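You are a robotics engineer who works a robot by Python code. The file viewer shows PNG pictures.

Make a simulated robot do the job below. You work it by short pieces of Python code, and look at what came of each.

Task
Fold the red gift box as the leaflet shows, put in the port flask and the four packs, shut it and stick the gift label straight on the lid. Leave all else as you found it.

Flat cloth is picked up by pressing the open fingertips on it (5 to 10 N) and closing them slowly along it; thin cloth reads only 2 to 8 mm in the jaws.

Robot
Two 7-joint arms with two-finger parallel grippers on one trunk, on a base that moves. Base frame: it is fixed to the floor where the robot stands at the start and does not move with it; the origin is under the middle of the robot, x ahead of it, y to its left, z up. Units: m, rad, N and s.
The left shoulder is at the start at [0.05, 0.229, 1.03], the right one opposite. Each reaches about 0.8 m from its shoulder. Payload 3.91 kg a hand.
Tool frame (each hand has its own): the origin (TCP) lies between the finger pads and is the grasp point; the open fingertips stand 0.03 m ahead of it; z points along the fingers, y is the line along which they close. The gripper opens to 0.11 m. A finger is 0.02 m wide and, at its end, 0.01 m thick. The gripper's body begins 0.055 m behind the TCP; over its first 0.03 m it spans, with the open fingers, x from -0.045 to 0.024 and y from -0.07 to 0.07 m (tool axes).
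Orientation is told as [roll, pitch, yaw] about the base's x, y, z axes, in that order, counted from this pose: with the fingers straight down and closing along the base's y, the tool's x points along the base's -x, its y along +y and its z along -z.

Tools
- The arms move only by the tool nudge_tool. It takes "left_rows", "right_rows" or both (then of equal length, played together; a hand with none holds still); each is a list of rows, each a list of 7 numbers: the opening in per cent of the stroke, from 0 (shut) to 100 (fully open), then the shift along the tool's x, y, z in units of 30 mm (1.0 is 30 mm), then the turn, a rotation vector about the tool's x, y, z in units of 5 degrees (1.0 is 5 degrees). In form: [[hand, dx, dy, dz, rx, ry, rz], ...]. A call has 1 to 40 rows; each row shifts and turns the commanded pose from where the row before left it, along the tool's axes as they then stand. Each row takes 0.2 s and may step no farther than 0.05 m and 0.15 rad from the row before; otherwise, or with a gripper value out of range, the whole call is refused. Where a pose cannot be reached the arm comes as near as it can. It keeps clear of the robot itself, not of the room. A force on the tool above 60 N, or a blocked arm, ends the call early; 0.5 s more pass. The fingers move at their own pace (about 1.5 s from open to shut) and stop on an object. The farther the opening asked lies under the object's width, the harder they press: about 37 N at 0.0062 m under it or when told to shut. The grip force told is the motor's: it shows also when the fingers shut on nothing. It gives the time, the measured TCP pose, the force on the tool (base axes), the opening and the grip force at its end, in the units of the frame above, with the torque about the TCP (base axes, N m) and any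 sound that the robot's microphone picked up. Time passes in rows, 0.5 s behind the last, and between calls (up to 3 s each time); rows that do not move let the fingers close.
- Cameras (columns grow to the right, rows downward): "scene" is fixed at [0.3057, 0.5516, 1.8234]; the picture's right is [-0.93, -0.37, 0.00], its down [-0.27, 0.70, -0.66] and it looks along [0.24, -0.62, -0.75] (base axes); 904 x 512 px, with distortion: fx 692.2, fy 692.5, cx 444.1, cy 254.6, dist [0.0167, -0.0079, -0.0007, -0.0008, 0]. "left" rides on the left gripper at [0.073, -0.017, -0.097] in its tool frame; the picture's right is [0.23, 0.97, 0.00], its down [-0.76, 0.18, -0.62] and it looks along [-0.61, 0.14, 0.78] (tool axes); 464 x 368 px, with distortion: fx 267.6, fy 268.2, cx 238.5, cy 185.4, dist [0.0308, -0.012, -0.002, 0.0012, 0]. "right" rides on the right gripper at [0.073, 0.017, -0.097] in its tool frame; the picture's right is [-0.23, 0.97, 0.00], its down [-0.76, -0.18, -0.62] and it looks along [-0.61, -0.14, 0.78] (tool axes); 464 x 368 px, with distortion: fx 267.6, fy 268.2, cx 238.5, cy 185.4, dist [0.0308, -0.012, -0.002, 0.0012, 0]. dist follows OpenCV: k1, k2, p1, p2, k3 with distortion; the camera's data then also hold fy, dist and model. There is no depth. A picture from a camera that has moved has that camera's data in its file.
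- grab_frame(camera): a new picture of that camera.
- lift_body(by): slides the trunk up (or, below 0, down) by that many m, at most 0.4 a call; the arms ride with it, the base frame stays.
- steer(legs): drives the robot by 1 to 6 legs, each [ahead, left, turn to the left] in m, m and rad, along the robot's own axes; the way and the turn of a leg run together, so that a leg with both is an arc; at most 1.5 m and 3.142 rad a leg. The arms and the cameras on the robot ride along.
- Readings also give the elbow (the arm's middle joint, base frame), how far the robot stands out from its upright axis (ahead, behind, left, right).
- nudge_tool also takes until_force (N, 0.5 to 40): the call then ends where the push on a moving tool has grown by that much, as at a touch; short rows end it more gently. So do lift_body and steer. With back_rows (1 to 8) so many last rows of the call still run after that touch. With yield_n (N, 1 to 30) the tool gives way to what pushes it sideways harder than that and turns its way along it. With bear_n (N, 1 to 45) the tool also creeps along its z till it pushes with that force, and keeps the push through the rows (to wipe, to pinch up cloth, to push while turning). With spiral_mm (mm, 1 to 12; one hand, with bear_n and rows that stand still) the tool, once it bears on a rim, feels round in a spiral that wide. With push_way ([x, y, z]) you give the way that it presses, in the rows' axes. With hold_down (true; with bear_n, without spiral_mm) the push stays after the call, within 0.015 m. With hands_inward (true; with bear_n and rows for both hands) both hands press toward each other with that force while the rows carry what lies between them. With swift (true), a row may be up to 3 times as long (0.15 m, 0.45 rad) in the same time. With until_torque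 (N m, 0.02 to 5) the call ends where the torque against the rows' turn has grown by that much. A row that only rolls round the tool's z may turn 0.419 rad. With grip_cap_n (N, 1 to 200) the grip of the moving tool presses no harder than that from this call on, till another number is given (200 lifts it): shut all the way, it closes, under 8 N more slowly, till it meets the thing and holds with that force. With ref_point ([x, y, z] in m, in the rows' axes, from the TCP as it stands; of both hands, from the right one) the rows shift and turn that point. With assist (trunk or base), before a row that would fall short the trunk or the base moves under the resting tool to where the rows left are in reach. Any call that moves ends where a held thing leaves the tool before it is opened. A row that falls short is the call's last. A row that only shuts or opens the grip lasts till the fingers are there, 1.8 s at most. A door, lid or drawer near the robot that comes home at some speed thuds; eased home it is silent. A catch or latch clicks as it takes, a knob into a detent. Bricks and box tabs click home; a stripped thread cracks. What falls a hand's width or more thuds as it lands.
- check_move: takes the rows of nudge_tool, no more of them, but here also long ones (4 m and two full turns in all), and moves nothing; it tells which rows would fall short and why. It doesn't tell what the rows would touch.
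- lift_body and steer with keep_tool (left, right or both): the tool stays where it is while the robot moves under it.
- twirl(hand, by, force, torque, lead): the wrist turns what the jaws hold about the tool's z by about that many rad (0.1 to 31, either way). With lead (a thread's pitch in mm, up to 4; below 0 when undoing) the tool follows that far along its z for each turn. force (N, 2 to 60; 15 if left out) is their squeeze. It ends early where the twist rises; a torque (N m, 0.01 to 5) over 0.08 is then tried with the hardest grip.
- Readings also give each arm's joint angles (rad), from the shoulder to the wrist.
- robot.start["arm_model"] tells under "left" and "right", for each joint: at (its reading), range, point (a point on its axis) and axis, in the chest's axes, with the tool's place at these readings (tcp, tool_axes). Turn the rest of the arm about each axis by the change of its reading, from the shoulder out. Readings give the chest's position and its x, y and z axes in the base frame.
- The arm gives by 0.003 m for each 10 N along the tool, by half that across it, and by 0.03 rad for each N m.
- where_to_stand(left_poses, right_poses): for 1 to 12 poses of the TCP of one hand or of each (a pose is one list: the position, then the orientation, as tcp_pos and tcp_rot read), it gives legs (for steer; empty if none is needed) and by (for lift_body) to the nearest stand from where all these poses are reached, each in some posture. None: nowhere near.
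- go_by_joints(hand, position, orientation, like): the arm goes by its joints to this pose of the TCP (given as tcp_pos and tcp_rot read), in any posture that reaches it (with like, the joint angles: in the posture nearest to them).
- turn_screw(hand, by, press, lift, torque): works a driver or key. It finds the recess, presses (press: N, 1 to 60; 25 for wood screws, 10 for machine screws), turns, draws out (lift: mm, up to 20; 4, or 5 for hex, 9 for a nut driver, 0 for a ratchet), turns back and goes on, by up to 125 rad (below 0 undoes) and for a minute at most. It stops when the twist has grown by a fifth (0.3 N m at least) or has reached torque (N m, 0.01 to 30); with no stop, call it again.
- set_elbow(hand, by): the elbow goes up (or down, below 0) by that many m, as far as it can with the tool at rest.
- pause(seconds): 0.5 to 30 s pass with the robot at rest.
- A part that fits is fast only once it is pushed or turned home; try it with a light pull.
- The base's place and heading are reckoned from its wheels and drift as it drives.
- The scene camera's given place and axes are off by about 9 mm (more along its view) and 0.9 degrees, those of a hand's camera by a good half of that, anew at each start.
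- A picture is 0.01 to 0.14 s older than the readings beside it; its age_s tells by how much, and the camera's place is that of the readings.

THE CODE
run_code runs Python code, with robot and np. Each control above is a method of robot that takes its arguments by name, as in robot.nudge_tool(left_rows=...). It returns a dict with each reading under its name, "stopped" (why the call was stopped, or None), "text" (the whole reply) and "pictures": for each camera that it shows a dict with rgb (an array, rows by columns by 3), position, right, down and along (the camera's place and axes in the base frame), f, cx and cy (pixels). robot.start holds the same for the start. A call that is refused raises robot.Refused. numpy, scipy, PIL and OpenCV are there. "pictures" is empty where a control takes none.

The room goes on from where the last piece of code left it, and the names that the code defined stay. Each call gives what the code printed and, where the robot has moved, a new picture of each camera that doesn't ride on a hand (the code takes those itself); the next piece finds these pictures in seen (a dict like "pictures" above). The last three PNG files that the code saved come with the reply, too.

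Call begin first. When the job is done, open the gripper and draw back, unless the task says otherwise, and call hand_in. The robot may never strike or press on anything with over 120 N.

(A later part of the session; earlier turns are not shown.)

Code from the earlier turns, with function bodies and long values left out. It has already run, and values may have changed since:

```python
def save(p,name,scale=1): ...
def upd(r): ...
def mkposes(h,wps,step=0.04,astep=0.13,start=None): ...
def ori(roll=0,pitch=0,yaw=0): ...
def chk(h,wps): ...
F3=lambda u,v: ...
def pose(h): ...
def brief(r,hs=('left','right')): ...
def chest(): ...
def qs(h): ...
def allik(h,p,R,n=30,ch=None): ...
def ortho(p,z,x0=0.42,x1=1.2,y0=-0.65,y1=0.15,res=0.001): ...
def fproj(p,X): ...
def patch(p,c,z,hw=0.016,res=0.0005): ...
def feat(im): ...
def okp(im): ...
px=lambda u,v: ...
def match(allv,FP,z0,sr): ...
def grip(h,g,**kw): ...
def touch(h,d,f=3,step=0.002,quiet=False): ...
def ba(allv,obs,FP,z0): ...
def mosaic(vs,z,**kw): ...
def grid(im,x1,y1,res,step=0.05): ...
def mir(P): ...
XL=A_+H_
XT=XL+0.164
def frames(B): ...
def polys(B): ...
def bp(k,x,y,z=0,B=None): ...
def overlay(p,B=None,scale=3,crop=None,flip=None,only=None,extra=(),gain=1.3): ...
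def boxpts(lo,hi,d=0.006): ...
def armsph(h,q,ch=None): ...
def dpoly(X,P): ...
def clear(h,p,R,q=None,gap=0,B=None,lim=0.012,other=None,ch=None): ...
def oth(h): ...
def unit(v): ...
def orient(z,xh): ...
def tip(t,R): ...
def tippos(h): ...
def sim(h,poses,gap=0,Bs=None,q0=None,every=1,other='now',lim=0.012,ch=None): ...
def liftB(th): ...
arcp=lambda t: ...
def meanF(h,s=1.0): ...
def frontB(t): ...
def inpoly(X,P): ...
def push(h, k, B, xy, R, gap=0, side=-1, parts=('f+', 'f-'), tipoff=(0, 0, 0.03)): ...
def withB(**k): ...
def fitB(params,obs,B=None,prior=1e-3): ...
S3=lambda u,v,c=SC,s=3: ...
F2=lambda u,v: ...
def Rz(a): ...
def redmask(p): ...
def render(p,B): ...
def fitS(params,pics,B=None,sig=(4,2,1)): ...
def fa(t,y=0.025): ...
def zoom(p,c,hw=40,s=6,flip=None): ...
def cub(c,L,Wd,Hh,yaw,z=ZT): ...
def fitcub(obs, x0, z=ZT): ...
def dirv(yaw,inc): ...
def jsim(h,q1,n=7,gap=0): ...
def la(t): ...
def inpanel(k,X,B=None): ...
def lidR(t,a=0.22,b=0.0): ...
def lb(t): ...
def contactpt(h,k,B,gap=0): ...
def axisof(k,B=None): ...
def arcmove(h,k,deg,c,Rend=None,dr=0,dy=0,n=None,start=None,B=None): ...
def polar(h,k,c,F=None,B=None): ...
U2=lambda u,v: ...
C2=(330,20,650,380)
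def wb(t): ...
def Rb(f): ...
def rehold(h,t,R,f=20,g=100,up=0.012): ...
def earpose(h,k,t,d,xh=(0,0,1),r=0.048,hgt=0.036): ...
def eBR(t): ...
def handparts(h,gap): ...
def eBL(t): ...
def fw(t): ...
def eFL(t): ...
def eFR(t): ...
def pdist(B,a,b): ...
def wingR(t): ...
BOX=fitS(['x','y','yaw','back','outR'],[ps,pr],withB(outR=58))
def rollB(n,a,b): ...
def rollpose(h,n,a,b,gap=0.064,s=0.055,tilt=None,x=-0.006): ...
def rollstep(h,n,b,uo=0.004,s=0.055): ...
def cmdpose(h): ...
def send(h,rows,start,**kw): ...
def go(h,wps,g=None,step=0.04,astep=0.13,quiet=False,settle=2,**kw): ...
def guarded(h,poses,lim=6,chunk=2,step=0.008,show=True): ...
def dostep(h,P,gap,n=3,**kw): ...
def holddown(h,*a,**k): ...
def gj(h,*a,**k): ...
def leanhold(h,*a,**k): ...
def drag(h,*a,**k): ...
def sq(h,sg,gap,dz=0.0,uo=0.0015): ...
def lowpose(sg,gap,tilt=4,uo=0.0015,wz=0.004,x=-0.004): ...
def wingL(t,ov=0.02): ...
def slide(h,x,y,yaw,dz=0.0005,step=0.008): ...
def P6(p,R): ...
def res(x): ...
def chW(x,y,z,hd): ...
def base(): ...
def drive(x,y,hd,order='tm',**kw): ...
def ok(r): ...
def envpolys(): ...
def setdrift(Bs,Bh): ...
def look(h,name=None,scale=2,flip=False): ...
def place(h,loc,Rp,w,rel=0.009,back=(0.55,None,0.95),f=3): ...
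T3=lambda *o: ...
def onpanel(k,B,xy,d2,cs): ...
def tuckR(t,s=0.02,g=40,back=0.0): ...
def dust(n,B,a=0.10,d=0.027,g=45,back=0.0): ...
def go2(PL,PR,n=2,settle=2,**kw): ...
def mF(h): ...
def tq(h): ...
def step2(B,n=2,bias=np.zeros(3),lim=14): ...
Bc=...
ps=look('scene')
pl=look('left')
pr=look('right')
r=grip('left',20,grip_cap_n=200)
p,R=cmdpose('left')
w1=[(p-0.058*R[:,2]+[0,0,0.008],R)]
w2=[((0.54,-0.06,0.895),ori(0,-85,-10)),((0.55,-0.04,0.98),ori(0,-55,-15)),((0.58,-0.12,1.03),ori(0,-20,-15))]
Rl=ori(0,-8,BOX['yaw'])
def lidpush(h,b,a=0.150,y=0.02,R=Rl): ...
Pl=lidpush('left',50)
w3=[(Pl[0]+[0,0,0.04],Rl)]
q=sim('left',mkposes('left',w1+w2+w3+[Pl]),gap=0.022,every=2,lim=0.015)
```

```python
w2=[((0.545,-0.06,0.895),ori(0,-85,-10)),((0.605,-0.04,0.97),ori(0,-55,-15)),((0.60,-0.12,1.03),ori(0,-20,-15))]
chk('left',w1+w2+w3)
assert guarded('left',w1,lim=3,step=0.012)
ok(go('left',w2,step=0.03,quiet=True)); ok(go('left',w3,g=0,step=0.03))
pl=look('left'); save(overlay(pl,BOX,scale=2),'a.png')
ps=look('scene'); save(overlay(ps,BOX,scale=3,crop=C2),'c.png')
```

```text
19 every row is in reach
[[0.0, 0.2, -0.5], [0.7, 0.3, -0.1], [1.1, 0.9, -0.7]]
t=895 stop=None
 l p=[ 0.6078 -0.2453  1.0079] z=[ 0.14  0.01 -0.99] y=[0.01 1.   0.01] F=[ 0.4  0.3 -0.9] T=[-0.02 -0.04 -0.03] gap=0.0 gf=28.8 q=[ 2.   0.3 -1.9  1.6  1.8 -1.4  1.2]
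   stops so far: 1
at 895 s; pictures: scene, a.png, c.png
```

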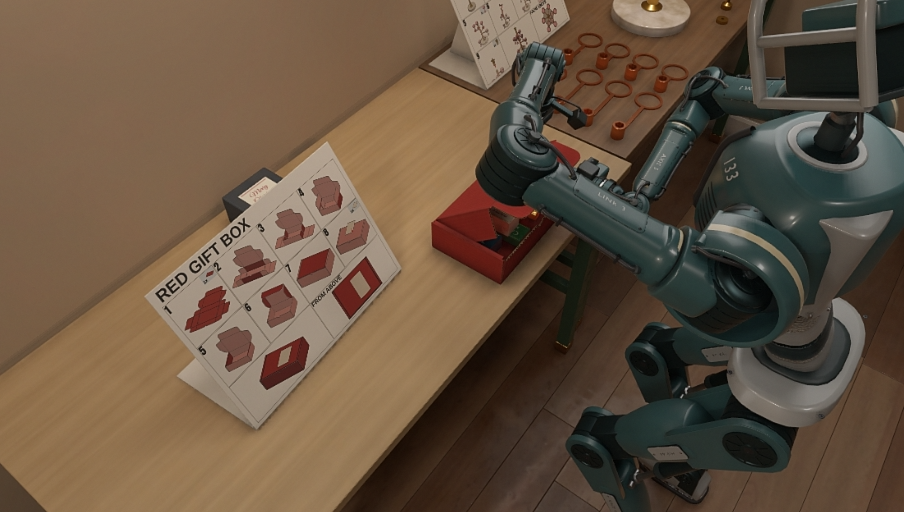

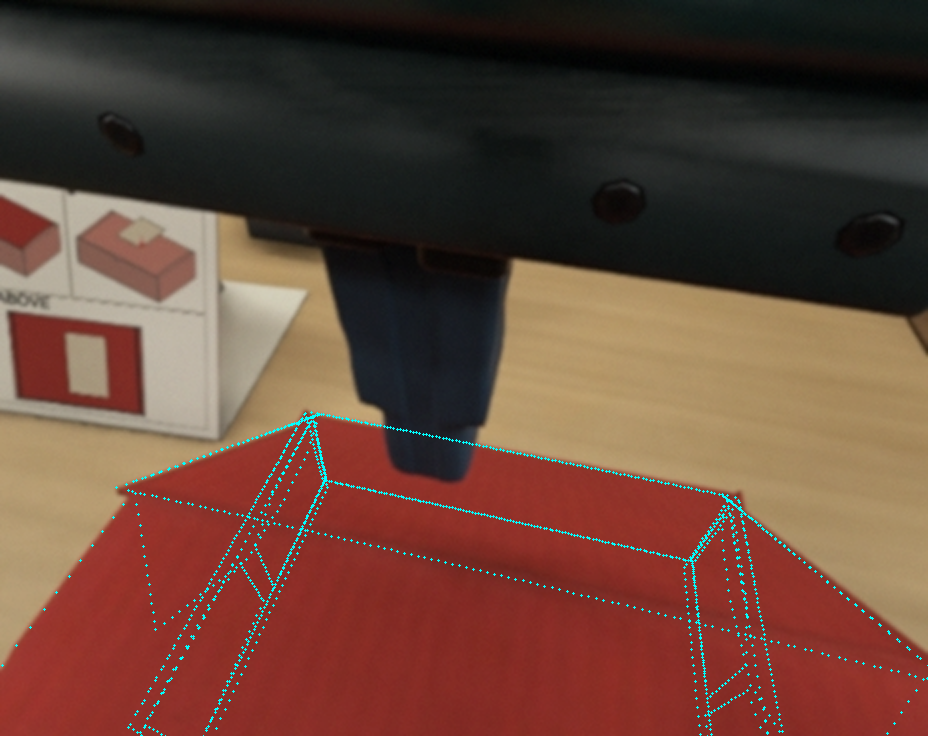

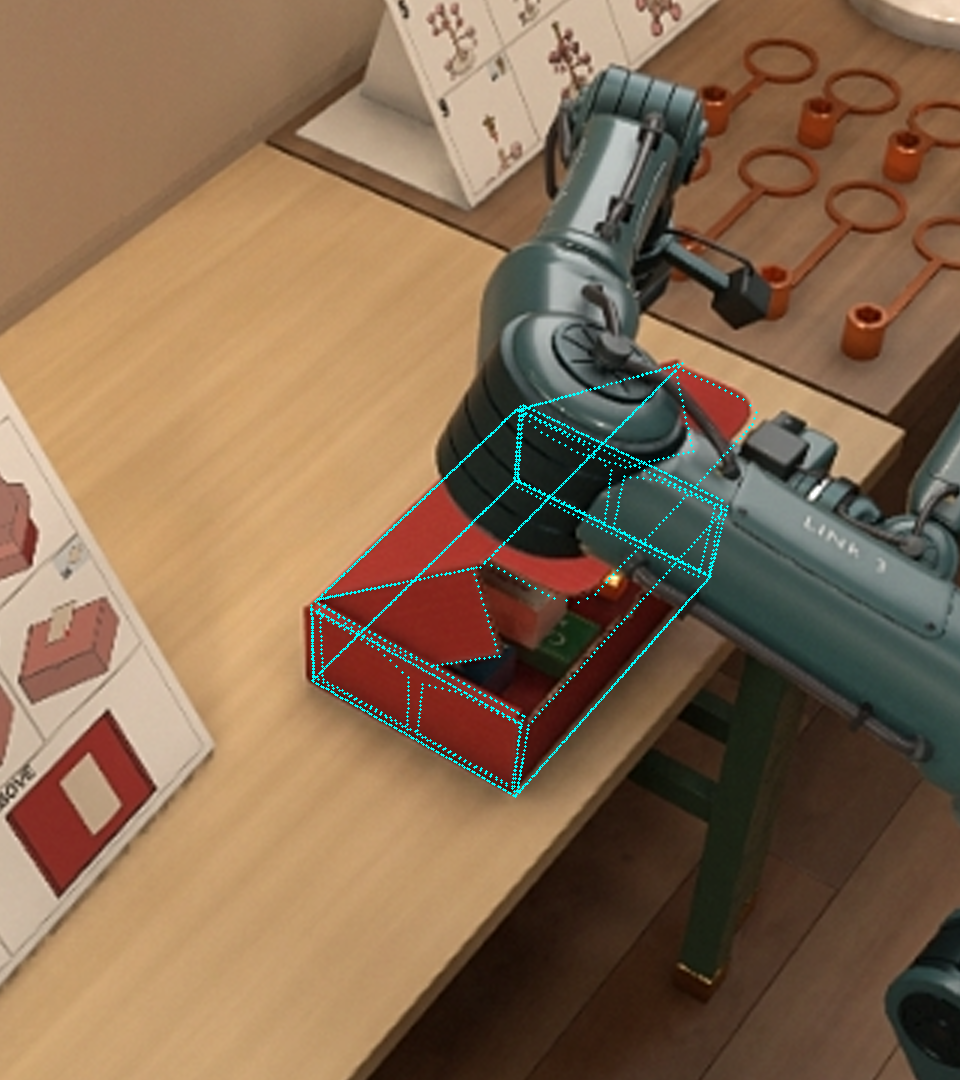

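```python
assert guarded('left',[lidpush('left',48.5)],lim=4,step=0.01)
r=grip('right',20,grip_cap_n=200); brief(r)
p,R=cmdpose('right')
w1=[(p-0.058*R[:,2]+[0,0,0.008],R)]
w2=[((0.545,-0.466,0.895),ori(0,-85,10)),((0.605,-0.49,0.97),ori(0,-55,15)),((0.60,-0.55,0.99),ori(0,-50,70))]
chk('right',w1+w2)
assert guarded('right',w1,lim=3,step=0.012)
ok(go('right',w2,step=0.03,g=100))
print(meanF('left'),mF('left'))
pr=look('right'); save(overlay(pr,BOX,scale=3),'a.png')
```

```text
[[0.5, -0.5, -0.2], [0.7, -0.4, -1.5]]
t=897 stop=None
 l p=[ 0.6122 -0.2448  0.97  ] z=[ 0.14  0.   -0.99] y=[0.02 1.   0.  ] F=[ 0.2 -0.1 -0.4] T=[ 0.04 -0.04  0.02] gap=0.0 gf=28.9 q=[ 1.9  0.3 -1.9  1.6  1.8 -1.3  1.2]
 r p=[ 0.5969 -0.3783  0.8783] z=[ 1.   -0.04  0.08] y=[0.04 1.   0.03] F=[-1.2 -0.4  0.4] T=[ 0.03 -0.02  0.03] gap=0.0222 gf=0.0 q=[ 1.   0.6 -1.9  1.9 -0.8 -1.6  2. ]
   stops so far: 1
18 every row is in reach
[[-0.6, -0.3, -0.3], [-0.0, 0.4, 0.5], [-0.5, -0.0, -0.1]]
t=904 stop=None
 r p=[ 0.6021 -0.5504  0.9914] z=[ 0.26  0.72 -0.65] y=[-0.94  0.34  0.  ] F=[-0.4 -0.5  0.3] T=[-0.   -0.02 -0.03] gap=0.1095 gf=0.1 q=[ 1.8  1.3 -1.9  1.7  2.4 -0.9 -1.1]
   stops so far: 1
[-0.21  0.77  1.2 ] [ 0.2836 -0.1311  0.32  ]
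at 905 s; pictures: scene, a.png
```

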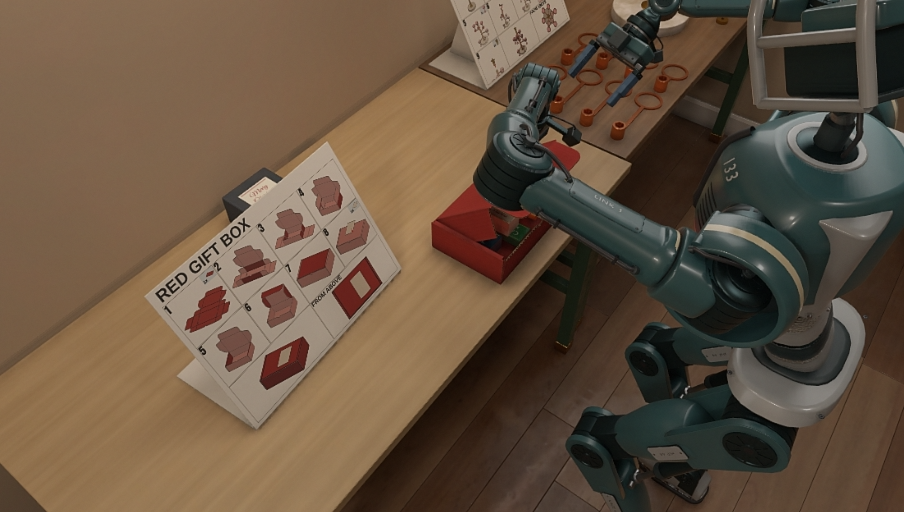

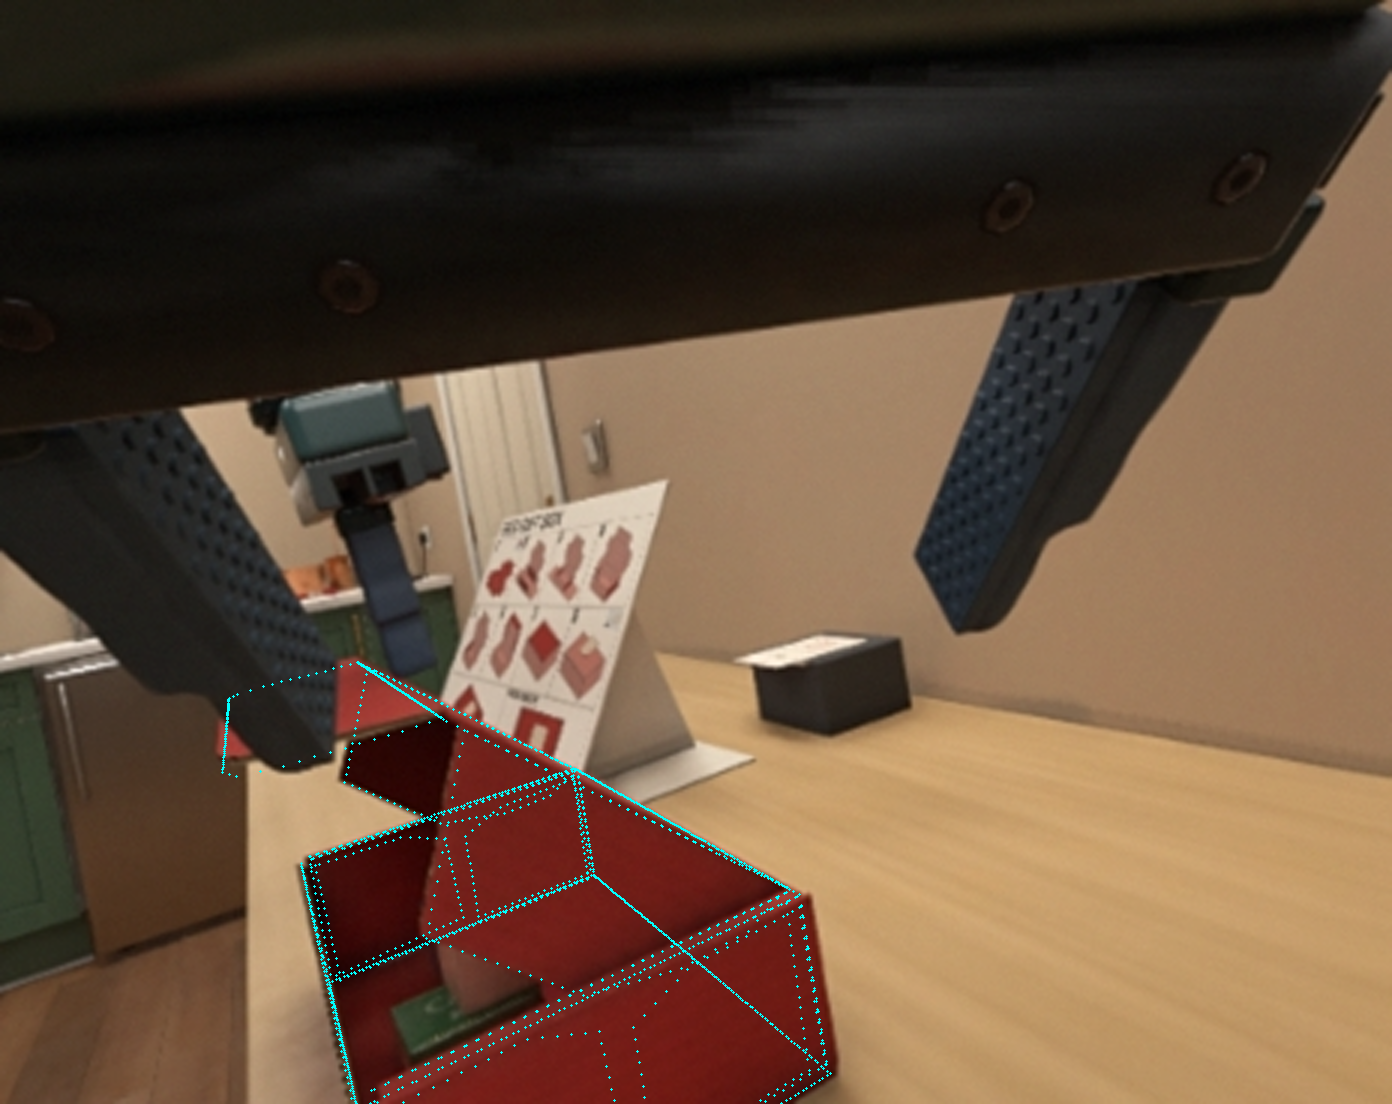

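```python
for b in (51,53,55,57):
    go('left',[lidpush('left',b)],quiet=True,step=0.004); upd(robot.pause(seconds=0.5)); print(b,np.round(mF('left'),1))
BOX.update(lid=57,tuck=38)
p,R=cmdpose('left'); ok(go('left',[(p+[0,0,0.03],None)],quiet=True))
ok(go('right',[((0.64,-0.56,0.95),ori(0,-60,88))],quiet=True))
pr=look('right'); save(overlay(pr,BOX,scale=3),'a.png')
pl=look('left'); save(overlay(pl,BOX,scale=2),'b.png')
```

```text
51 [0.8 0.1 0.7]
53 [ 1.5 -1.1  1. ]
55 [-0.1 -0.5  1.5]
57 [ 1.9 -0.9  1.1]
at 912 s; pictures: scene, a.png, b.png
```

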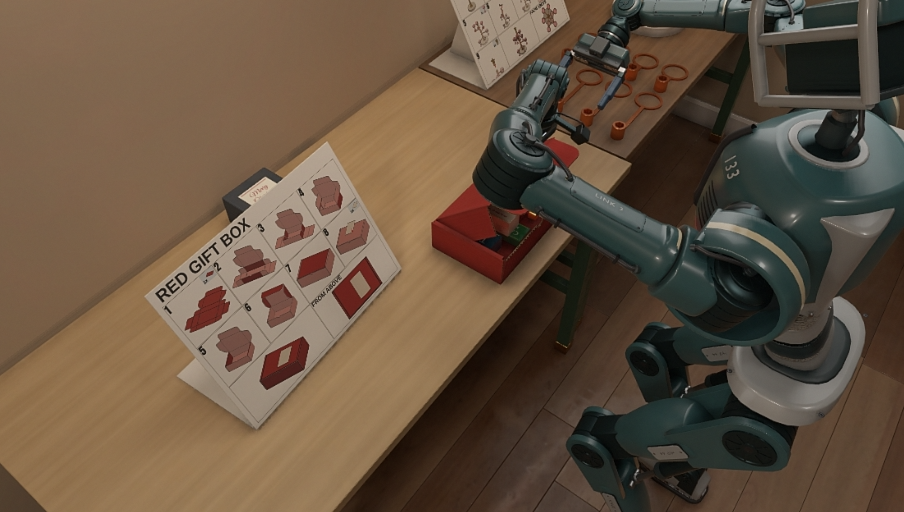

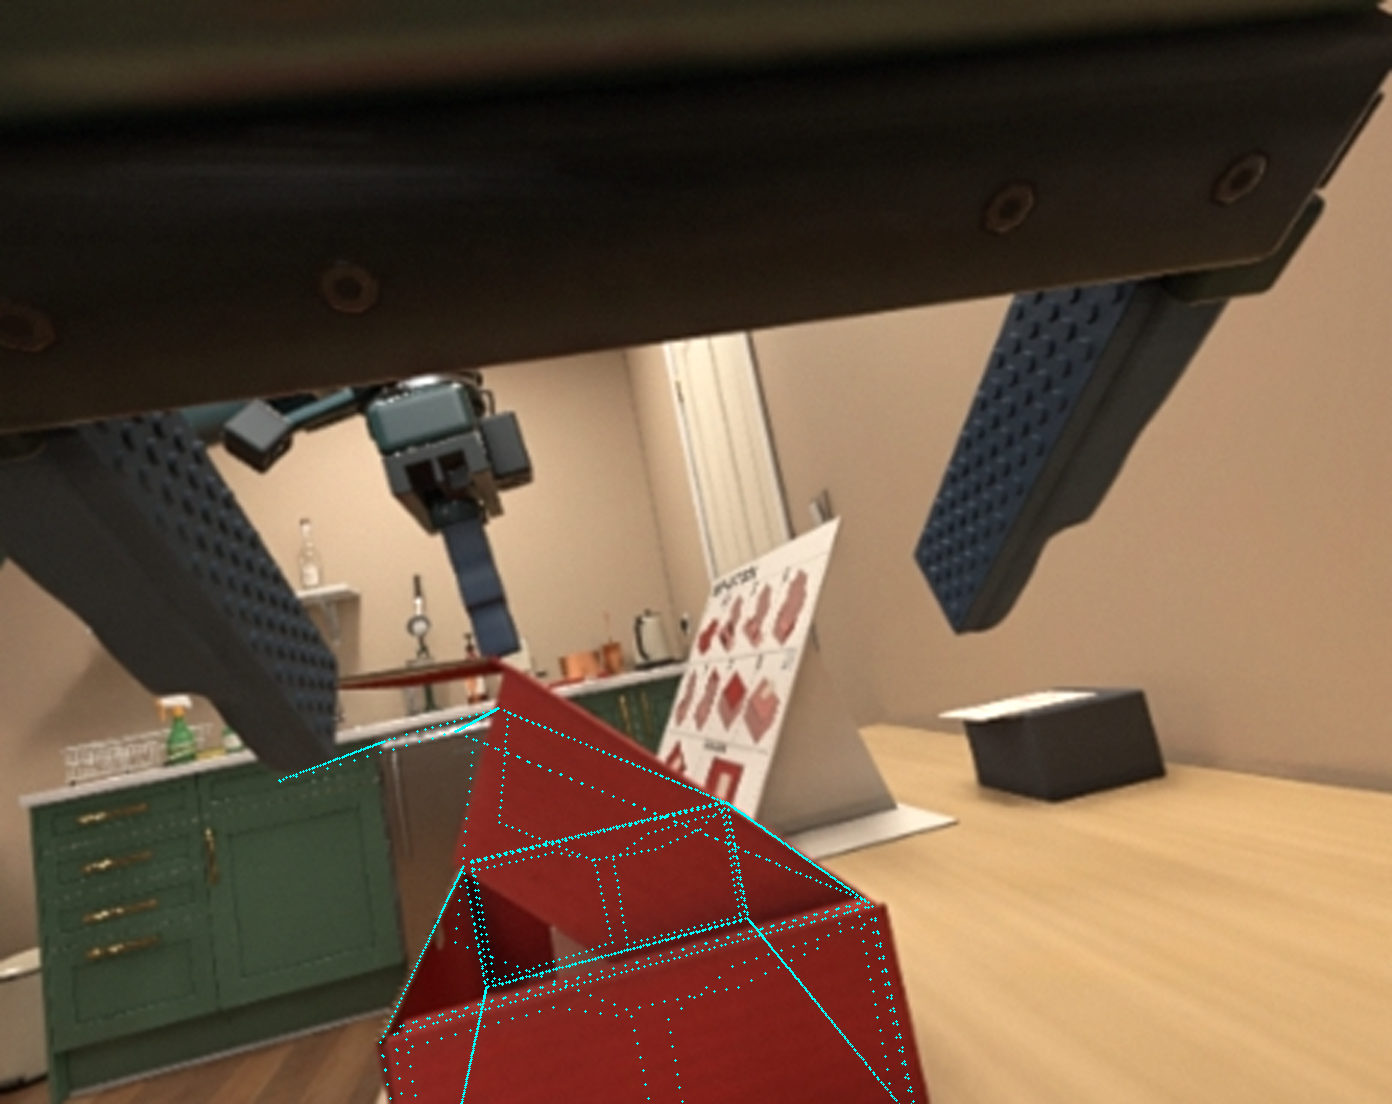

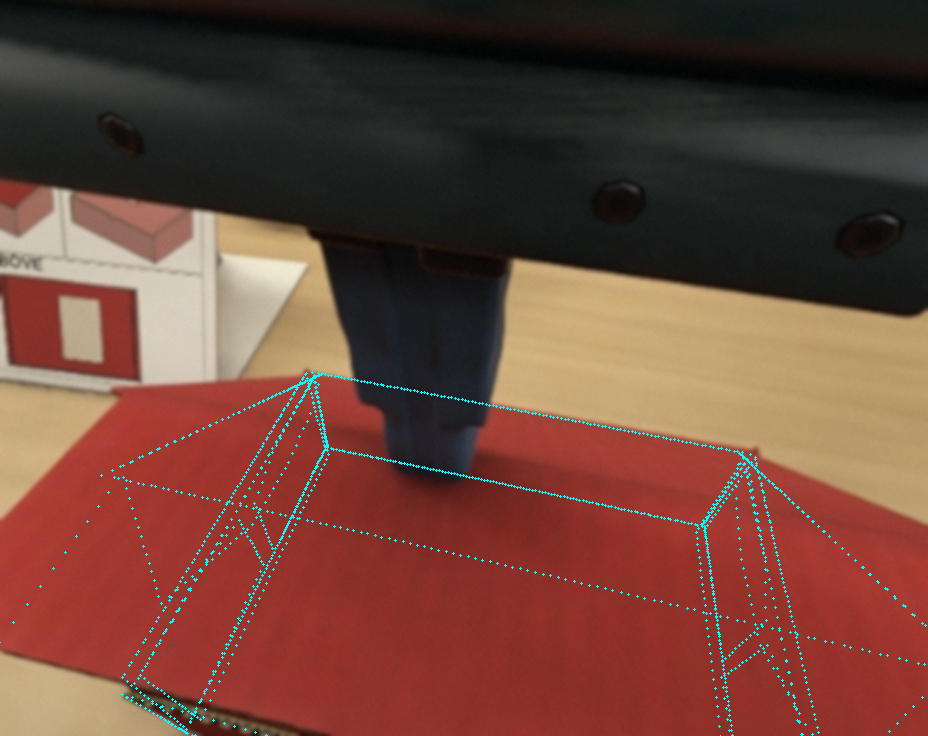

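```python
for b in (48,52,56,60,64,68,72):
    go('left',[lidpush('left',b,a=0.146)],quiet=True,step=0.006); print(b,np.round(mF('left'),1),end=' ')
upd(robot.pause(seconds=2)); print(mF('left'))
ok(go('left',[lidpush('left',b,a=0.146) for b in (66,60,54,48)],quiet=True,step=0.01))
p,R=cmdpose('left'); ok(go('left',[(p+[-0.03,0,0.02],None)],quiet=True))
upd(robot.pause(seconds=1))
B1=withB(lid=60)
pr=look('right'); save(overlay(pr,B1,scale=3),'a.png')
pl=look('left'); save(overlay(pl,B1,scale=2),'b.png')
```

```text
48 [-0.5  0.4  1.9] 52 [ 0.4 -0.6  1.4] 56 [ 0.8 -0.4  1.1] 60 [0.5 0.2 0.8] 64 [1.  0.4 1.2] 68 [ 0.1 -0.3  1.6] 72 [ 0.4 -0.3  1.2] [ 0.3666 -0.5954  1.1   ]
at 925 s; pictures: scene, a.png, b.png
```

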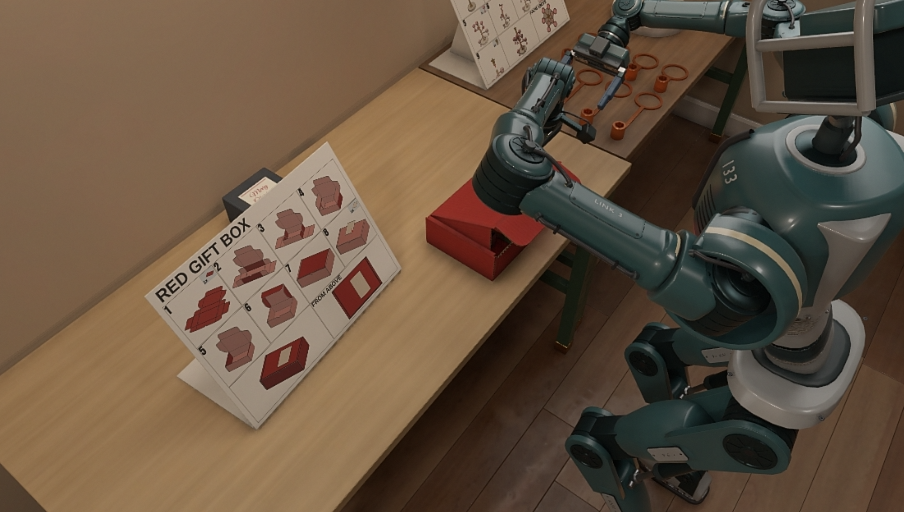

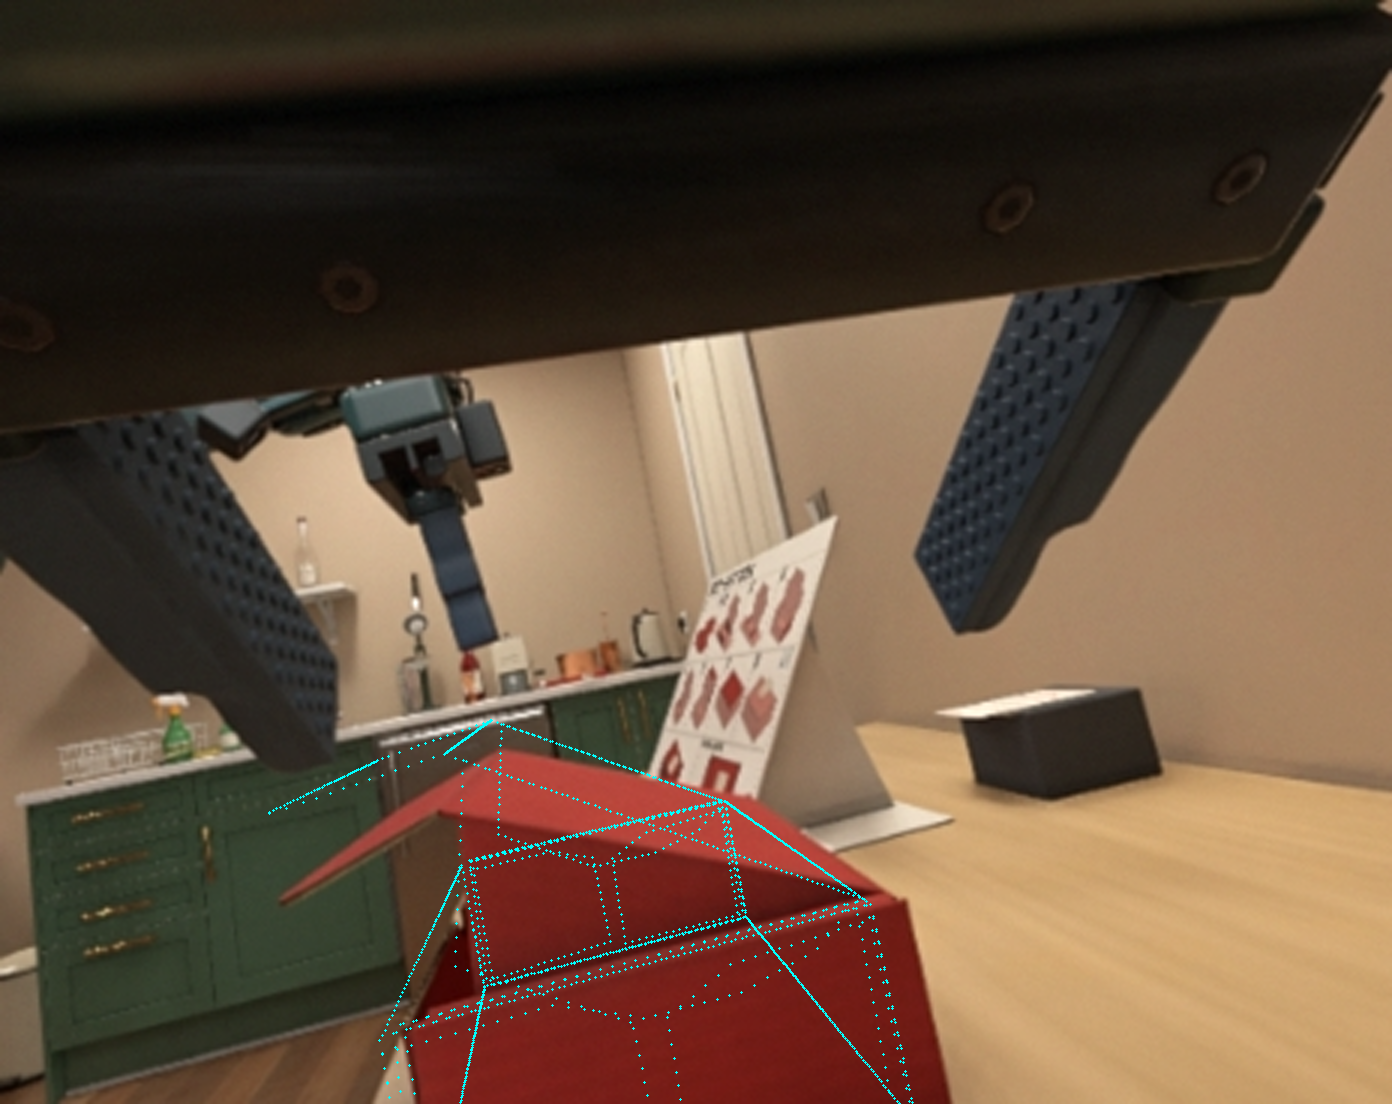

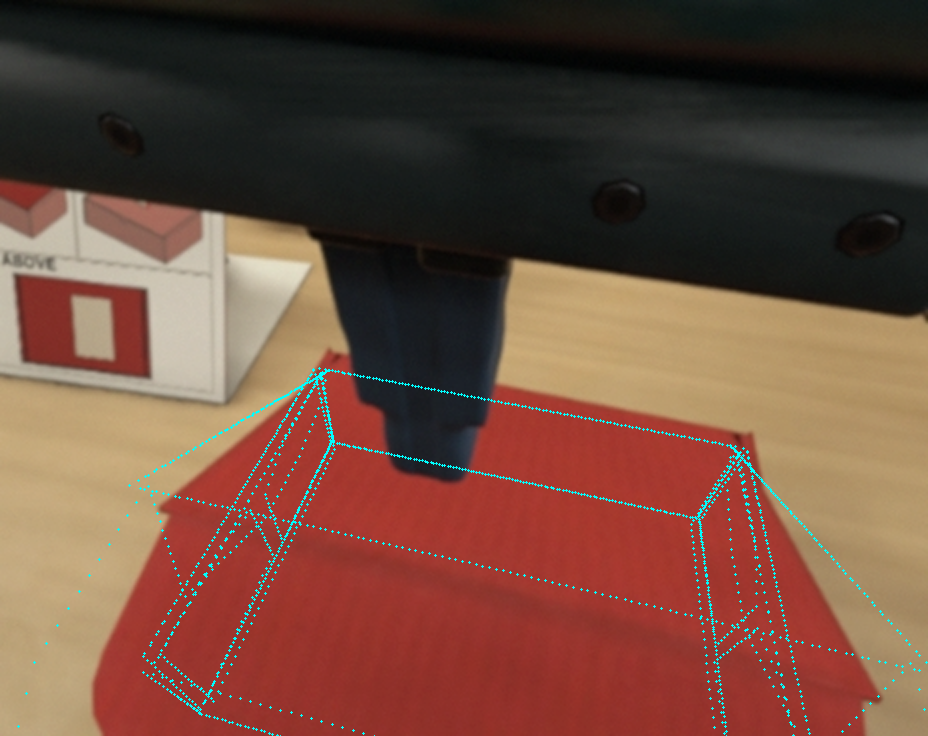

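```python
obs=[(pr,'lid',(0.3225,-0.1195),F3(440,812)),(pr,'lid',(0.3225,0.1195),F3(497,750)),(pr,'back',(0.1585,-0.128),F3(906,899)),(pr,'front',(-0.1575,-0.127),F3(400,1035)),(pr,'tuck',(0.3895,-0.098),F3(281,902)),
 (pl,'lid',(0.3225,0.1195),F2(158,509)),(pl,'lid',(0.3225,-0.1195),F2(880,699)),(pl,'back',(0.1585,0.128),F2(332,349)),(pl,'back',(0.1585,-0.128),F2(752,433))]
B1=fitB(['x','y','yaw','lid','tuck','front'],obs,withB(lid=70,x=0.65))
BOX.update(B1)
save(overlay(pr,BOX,scale=2),'a.png'); save(overlay(pl,BOX,scale=2),'b.png')
ps=look('scene'); save(overlay(ps,BOX,scale=3,crop=C2),'c.png')
```

```text
{'x': 0.6522, 'y': -0.2634, 'yaw': -2.0, 'lid': 69.1, 'tuck': 36.2, 'front': 83.8} res [-4.5 -3.1 -2.8 -1.6  0.6 -0.4 -0.1 -0.2 -1.5  0.4  0.   0.7 -1.3 -0.8  1.7 -0.3  1.4 -0.6]
at 925 s; pictures: a.png, b.png, c.png
```

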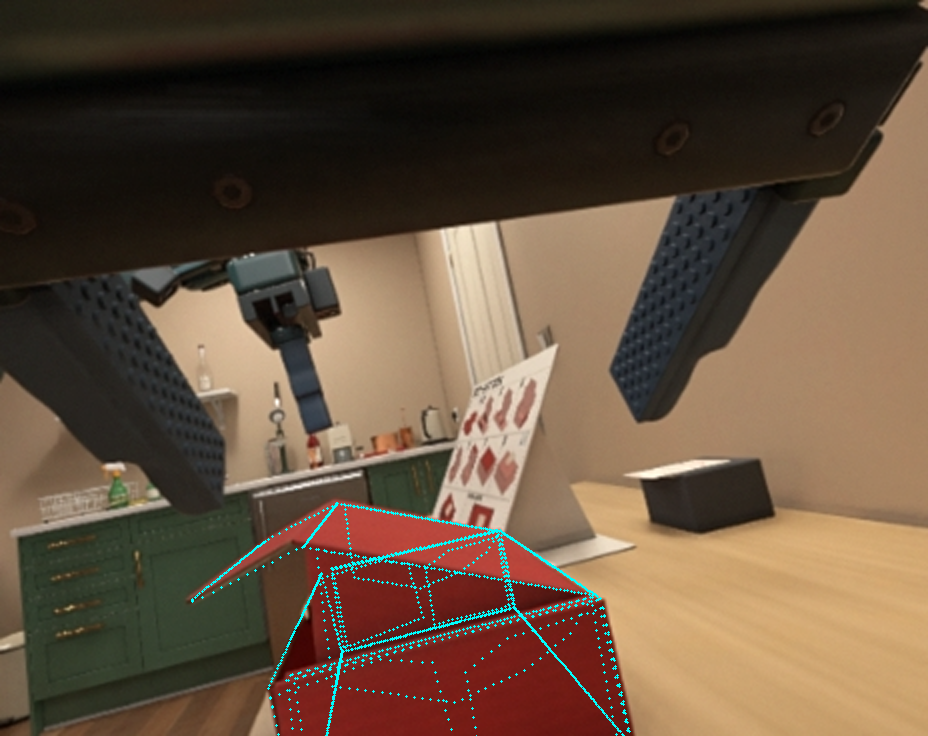

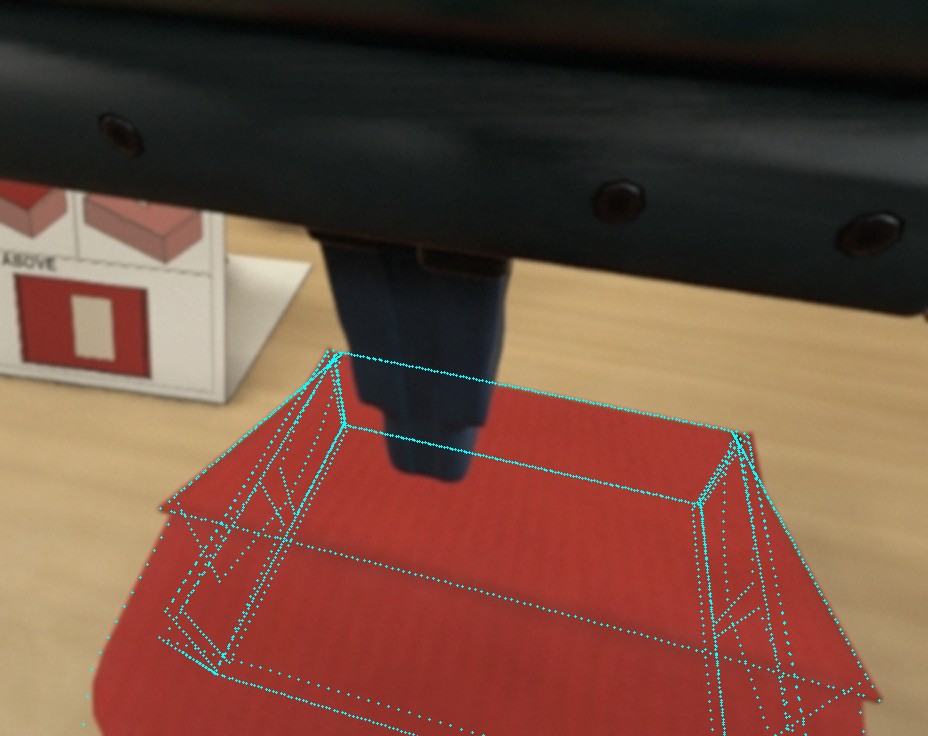

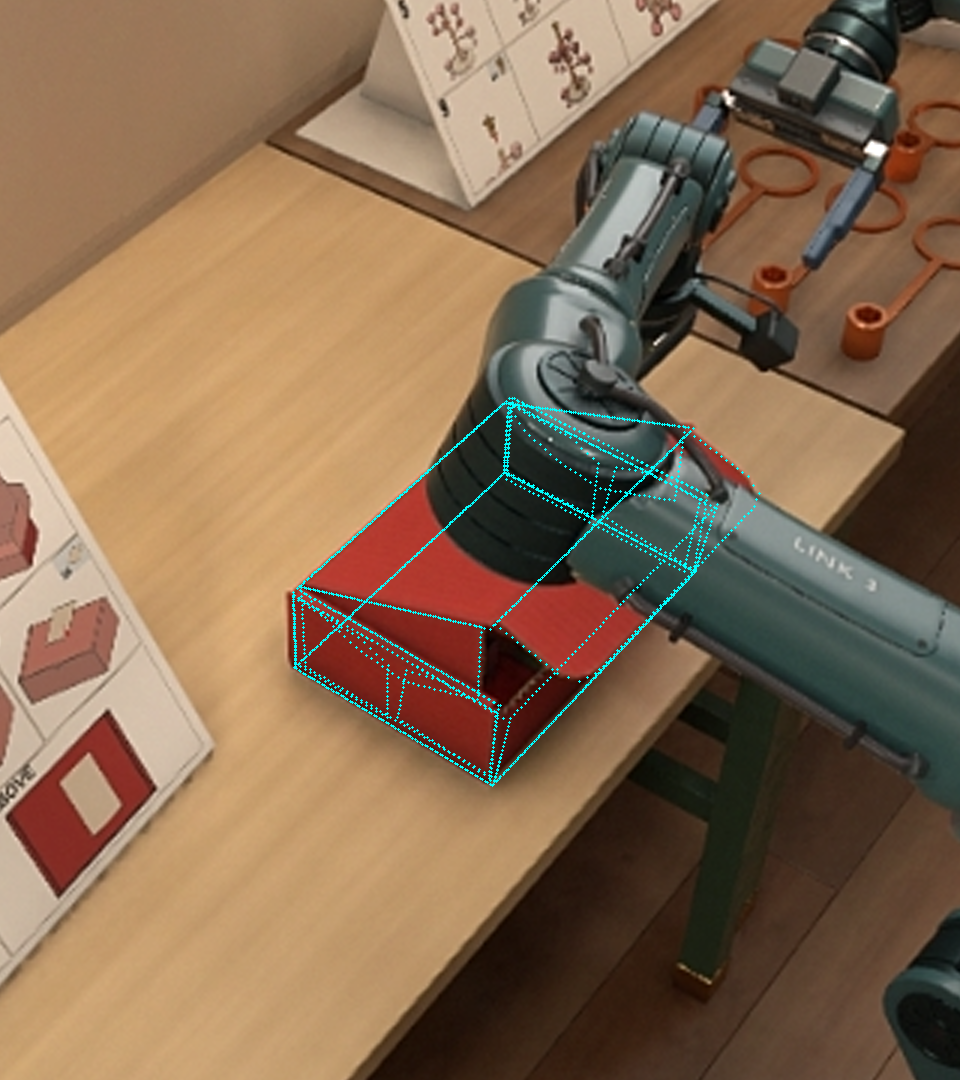

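```python
import inspect
pS=look('scene'); pR=look('right'); pL=look('left')
save(overlay(pS,scale=3,crop=C2),'a.png') if False else None
print(C2)
```

```text
(330, 20, 650, 380)
at 925 s; pictures: none, as the robot has not moved
```

```python
save(overlay(pS,scale=3,crop=C2),'a.png'); save(overlay(pR,scale=2,only=['lid','tuck','front','back','dR','outR']),'b.png'); save(pS['rgb'],'c.png',1.5)
print(pose('left'),pose('right'),base(),chest())
```

```text
(array([ 0.5869, -0.2451,  0.9882]), array([[-0.9901,  0.0155,  0.1396],
       [ 0.016 ,  0.9999,  0.0027],
       [-0.1395,  0.005 , -0.9902]])) (array([ 0.6397, -0.5623,  0.9502]), array([[-0.0186, -0.9992,  0.034 ],
       [-0.5024,  0.0387,  0.8638],
       [-0.8644, -0.001 , -0.5028]])) (np.float64(0.12351368470637936), np.float64(-0.2608195155471559), np.float64(-0.928226704636888)) (array([ 0.1231, -0.2625,  1.1287]), array([[ 0.9999,  0.0143,  0.    ],
       [-0.0143,  0.9999,  0.    ],
       [ 0.    ,  0.    ,  1.    ]]))
at 925 s; pictures: a.png, b.png, c.png
```

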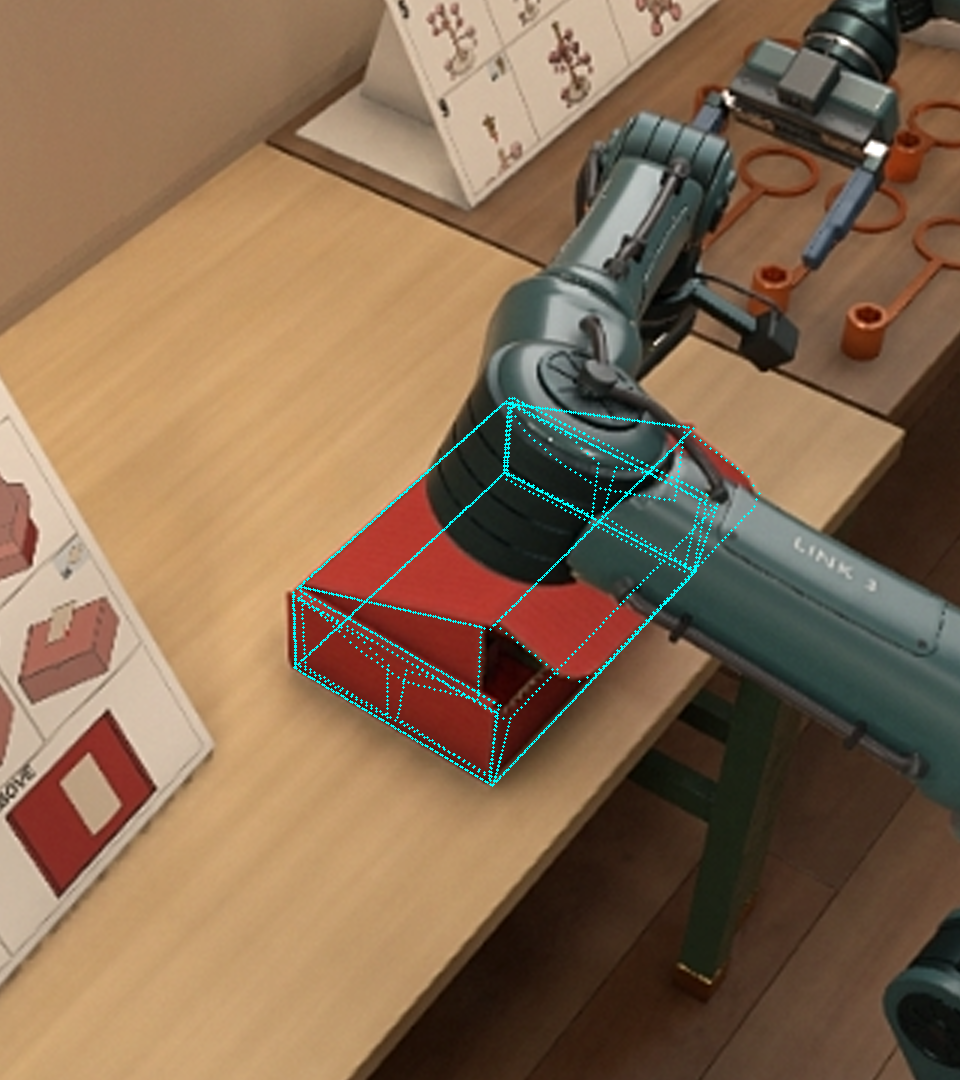

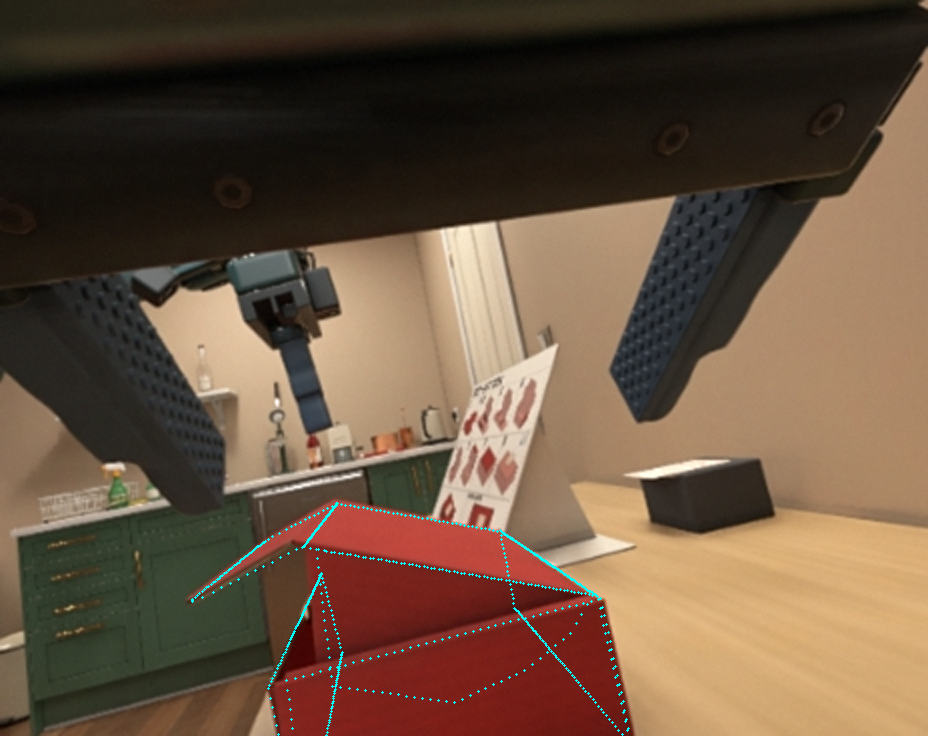

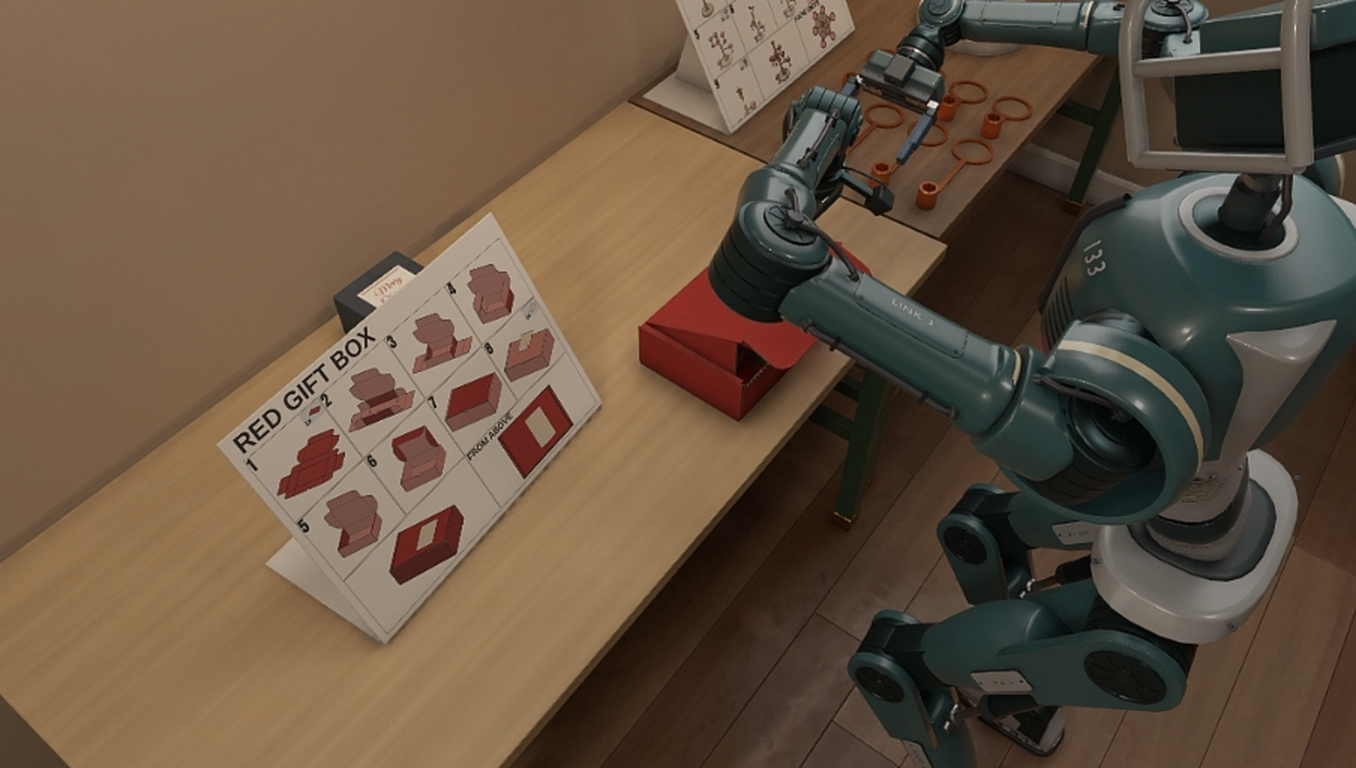

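```python
ch=chW(0.165,-0.2625,1.125,-0.9)
Rlift=ori(0,-60,88)
def Lb(x,y,z): return bp('base',x,y,z)
PLIFT=[tip(Lb(-0.105,-0.16,0.125),Rlift),tip(Lb(-0.105,-0.098,0.095),Rlift),tip(Lb(-0.092,-0.098,0.142),Rlift)]
print('lift'); q=sim('right',PLIFT,0,[BOX,BOX,withB(lid=56)],ch=ch,other=None)
Rbs=ori(0,-25,88)
PBS=[tip(Lb(0.0,-0.2,0.17),Rbs),tip(Lb(0.11,-0.2,0.14),Rbs),tip(Lb(0.11,-0.04,0.09),Rbs),tip(Lb(0.098,-0.03,0.05),Rbs)]
print('backstop'); qb=sim('right',PBS,0,[withB(lid=56)]*4,q0=q,ch=ch,other=None); print(np.round(qb,2))
def RVf(a=32): return Rz(BOX['yaw'])@orient([np.sin(np.radians(a)),0,-np.cos(np.radians(a))],[0,1,0])
PATH=[(55,40),(56,55),(58,70),(60,85),(62,97),(63,104),(66,104),(70,104)]
def Vp(b,t,s=0.04,y=-0.03,gap=0.052,a=32):
    R=RVf(a); return push('left','tuck',withB(lid=b,tuck=t),(XT+s,y),R,gap,-1,('f-',),(0,-gap/2-0.003,0.03))
PV=[Vp(b,t) for b,t in PATH]
print('V'); ql=sim('left',PV,0.052,[withB(lid=b,tuck=t) for b,t in PATH],ch=ch,other=('right',*PBS[-1],qb,0)); print(np.round(ql,2),np.round(qs('left'),2))
for k,X in handparts('left',0.052).items(): print(k,np.round(X.min(0),3),np.round(X.max(0),3))
```

```text
lift
0 [ 0.541 -0.446  0.901]  j5 0.39 {}
1 [ 0.543 -0.384  0.871]  j5 0.52 {'f+:tuck': 5, 'f-:tuck': 8}
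2 [ 0.556 -0.384  0.918]  j4 0.50 {'f+:tuck': 3, 'f-:tuck': 3}
backstop
0 [ 0.645 -0.476  0.958]  j6 0.76 {}
1 [ 0.755 -0.48   0.928]  j6 0.68 {}
2 [ 0.76  -0.32   0.878]  j2 0.69 {}
3 [ 0.749 -0.309  0.838]  j2 0.69 {'f+:back': 2, 'f+:lid': 0, 'body:lid': 7}
[ 1.38  0.28 -1.61  0.99  1.82 -1.11 -0.95]
V
0 [ 0.571 -0.291  0.972]  j4 0.49 {'f-:tuck': 1}
1 [ 0.572 -0.291  0.957]  j4 0.49 {'f-:tuck': 1}
2 [ 0.574 -0.291  0.941]  j4 0.50 {'f-:tuck': 1}
3 [ 0.579 -0.291  0.928]  j4 0.52 {'f+:lid': 9, 'f-:tuck': 1}
4 [ 0.584 -0.291  0.918]  j4 0.54 {'f+:lid': 8, 'f-:tuck': 1}
5 [ 0.587 -0.291  0.913]  j4 0.55 {'f+:lid': 8, 'f-:tuck': 1}
6 [ 0.585 -0.291  0.905]  j4 0.55 {'f+:lid': 6, 'f-:tuck': 1}
7 [ 0.584 -0.291  0.894]  j4 0.55 {'f+:lid': 4, 'f-:tuck': 1}
[ 1.71  0.15 -1.93  1.96  1.01 -1.36  0.35] [ 1.93  0.3  -1.86  1.67  1.77 -1.33  1.31]
f+ [-0.01   0.026 -0.055] [0.01  0.041 0.03 ]
f- [-0.01  -0.041 -0.055] [ 0.01  -0.026  0.03 ]
body [-0.045 -0.062 -0.125] [ 0.03   0.062 -0.055]
cam [ 0.025 -0.037 -0.15 ] [ 0.098 -0.001 -0.088]
at 925 s; pictures: none, as the robot has not moved
```

```python
ok(drive(0.165,-0.261,base()[2],order='m'))
ok(go('right',[((0.62,-0.53,0.93),ori(0,-55,88))],quiet=True))
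pR=look('right'); save(overlay(pR,scale=3,only=['lid','tuck','front','back','outR']),'a.png'); save(pR['rgb'][::-1,::-1],'b.png',3)
print(pose('right'),pose('left'),chest())
```

```text
[ 0.163 -0.261 -0.584] None []
(array([ 0.6203, -0.5308,  0.9312]), array([[-0.0155, -0.9994,  0.0311],
       [-0.5749,  0.0344,  0.8175],
       [-0.818 , -0.0052, -0.5751]])) (array([ 0.6273, -0.2463,  0.9883]), array([[-0.9901,  0.0155,  0.1396],
       [ 0.016 ,  0.9999,  0.0027],
       [-0.1395,  0.005 , -0.9902]])) (array([ 0.1643, -0.2626,  1.1341]), array([[ 0.9999,  0.0147,  0.0001],
       [-0.0147,  0.9999,  0.    ],
       [-0.0001,  0.    ,  1.    ]]))
at 927 s; pictures: scene, a.png, b.png
```

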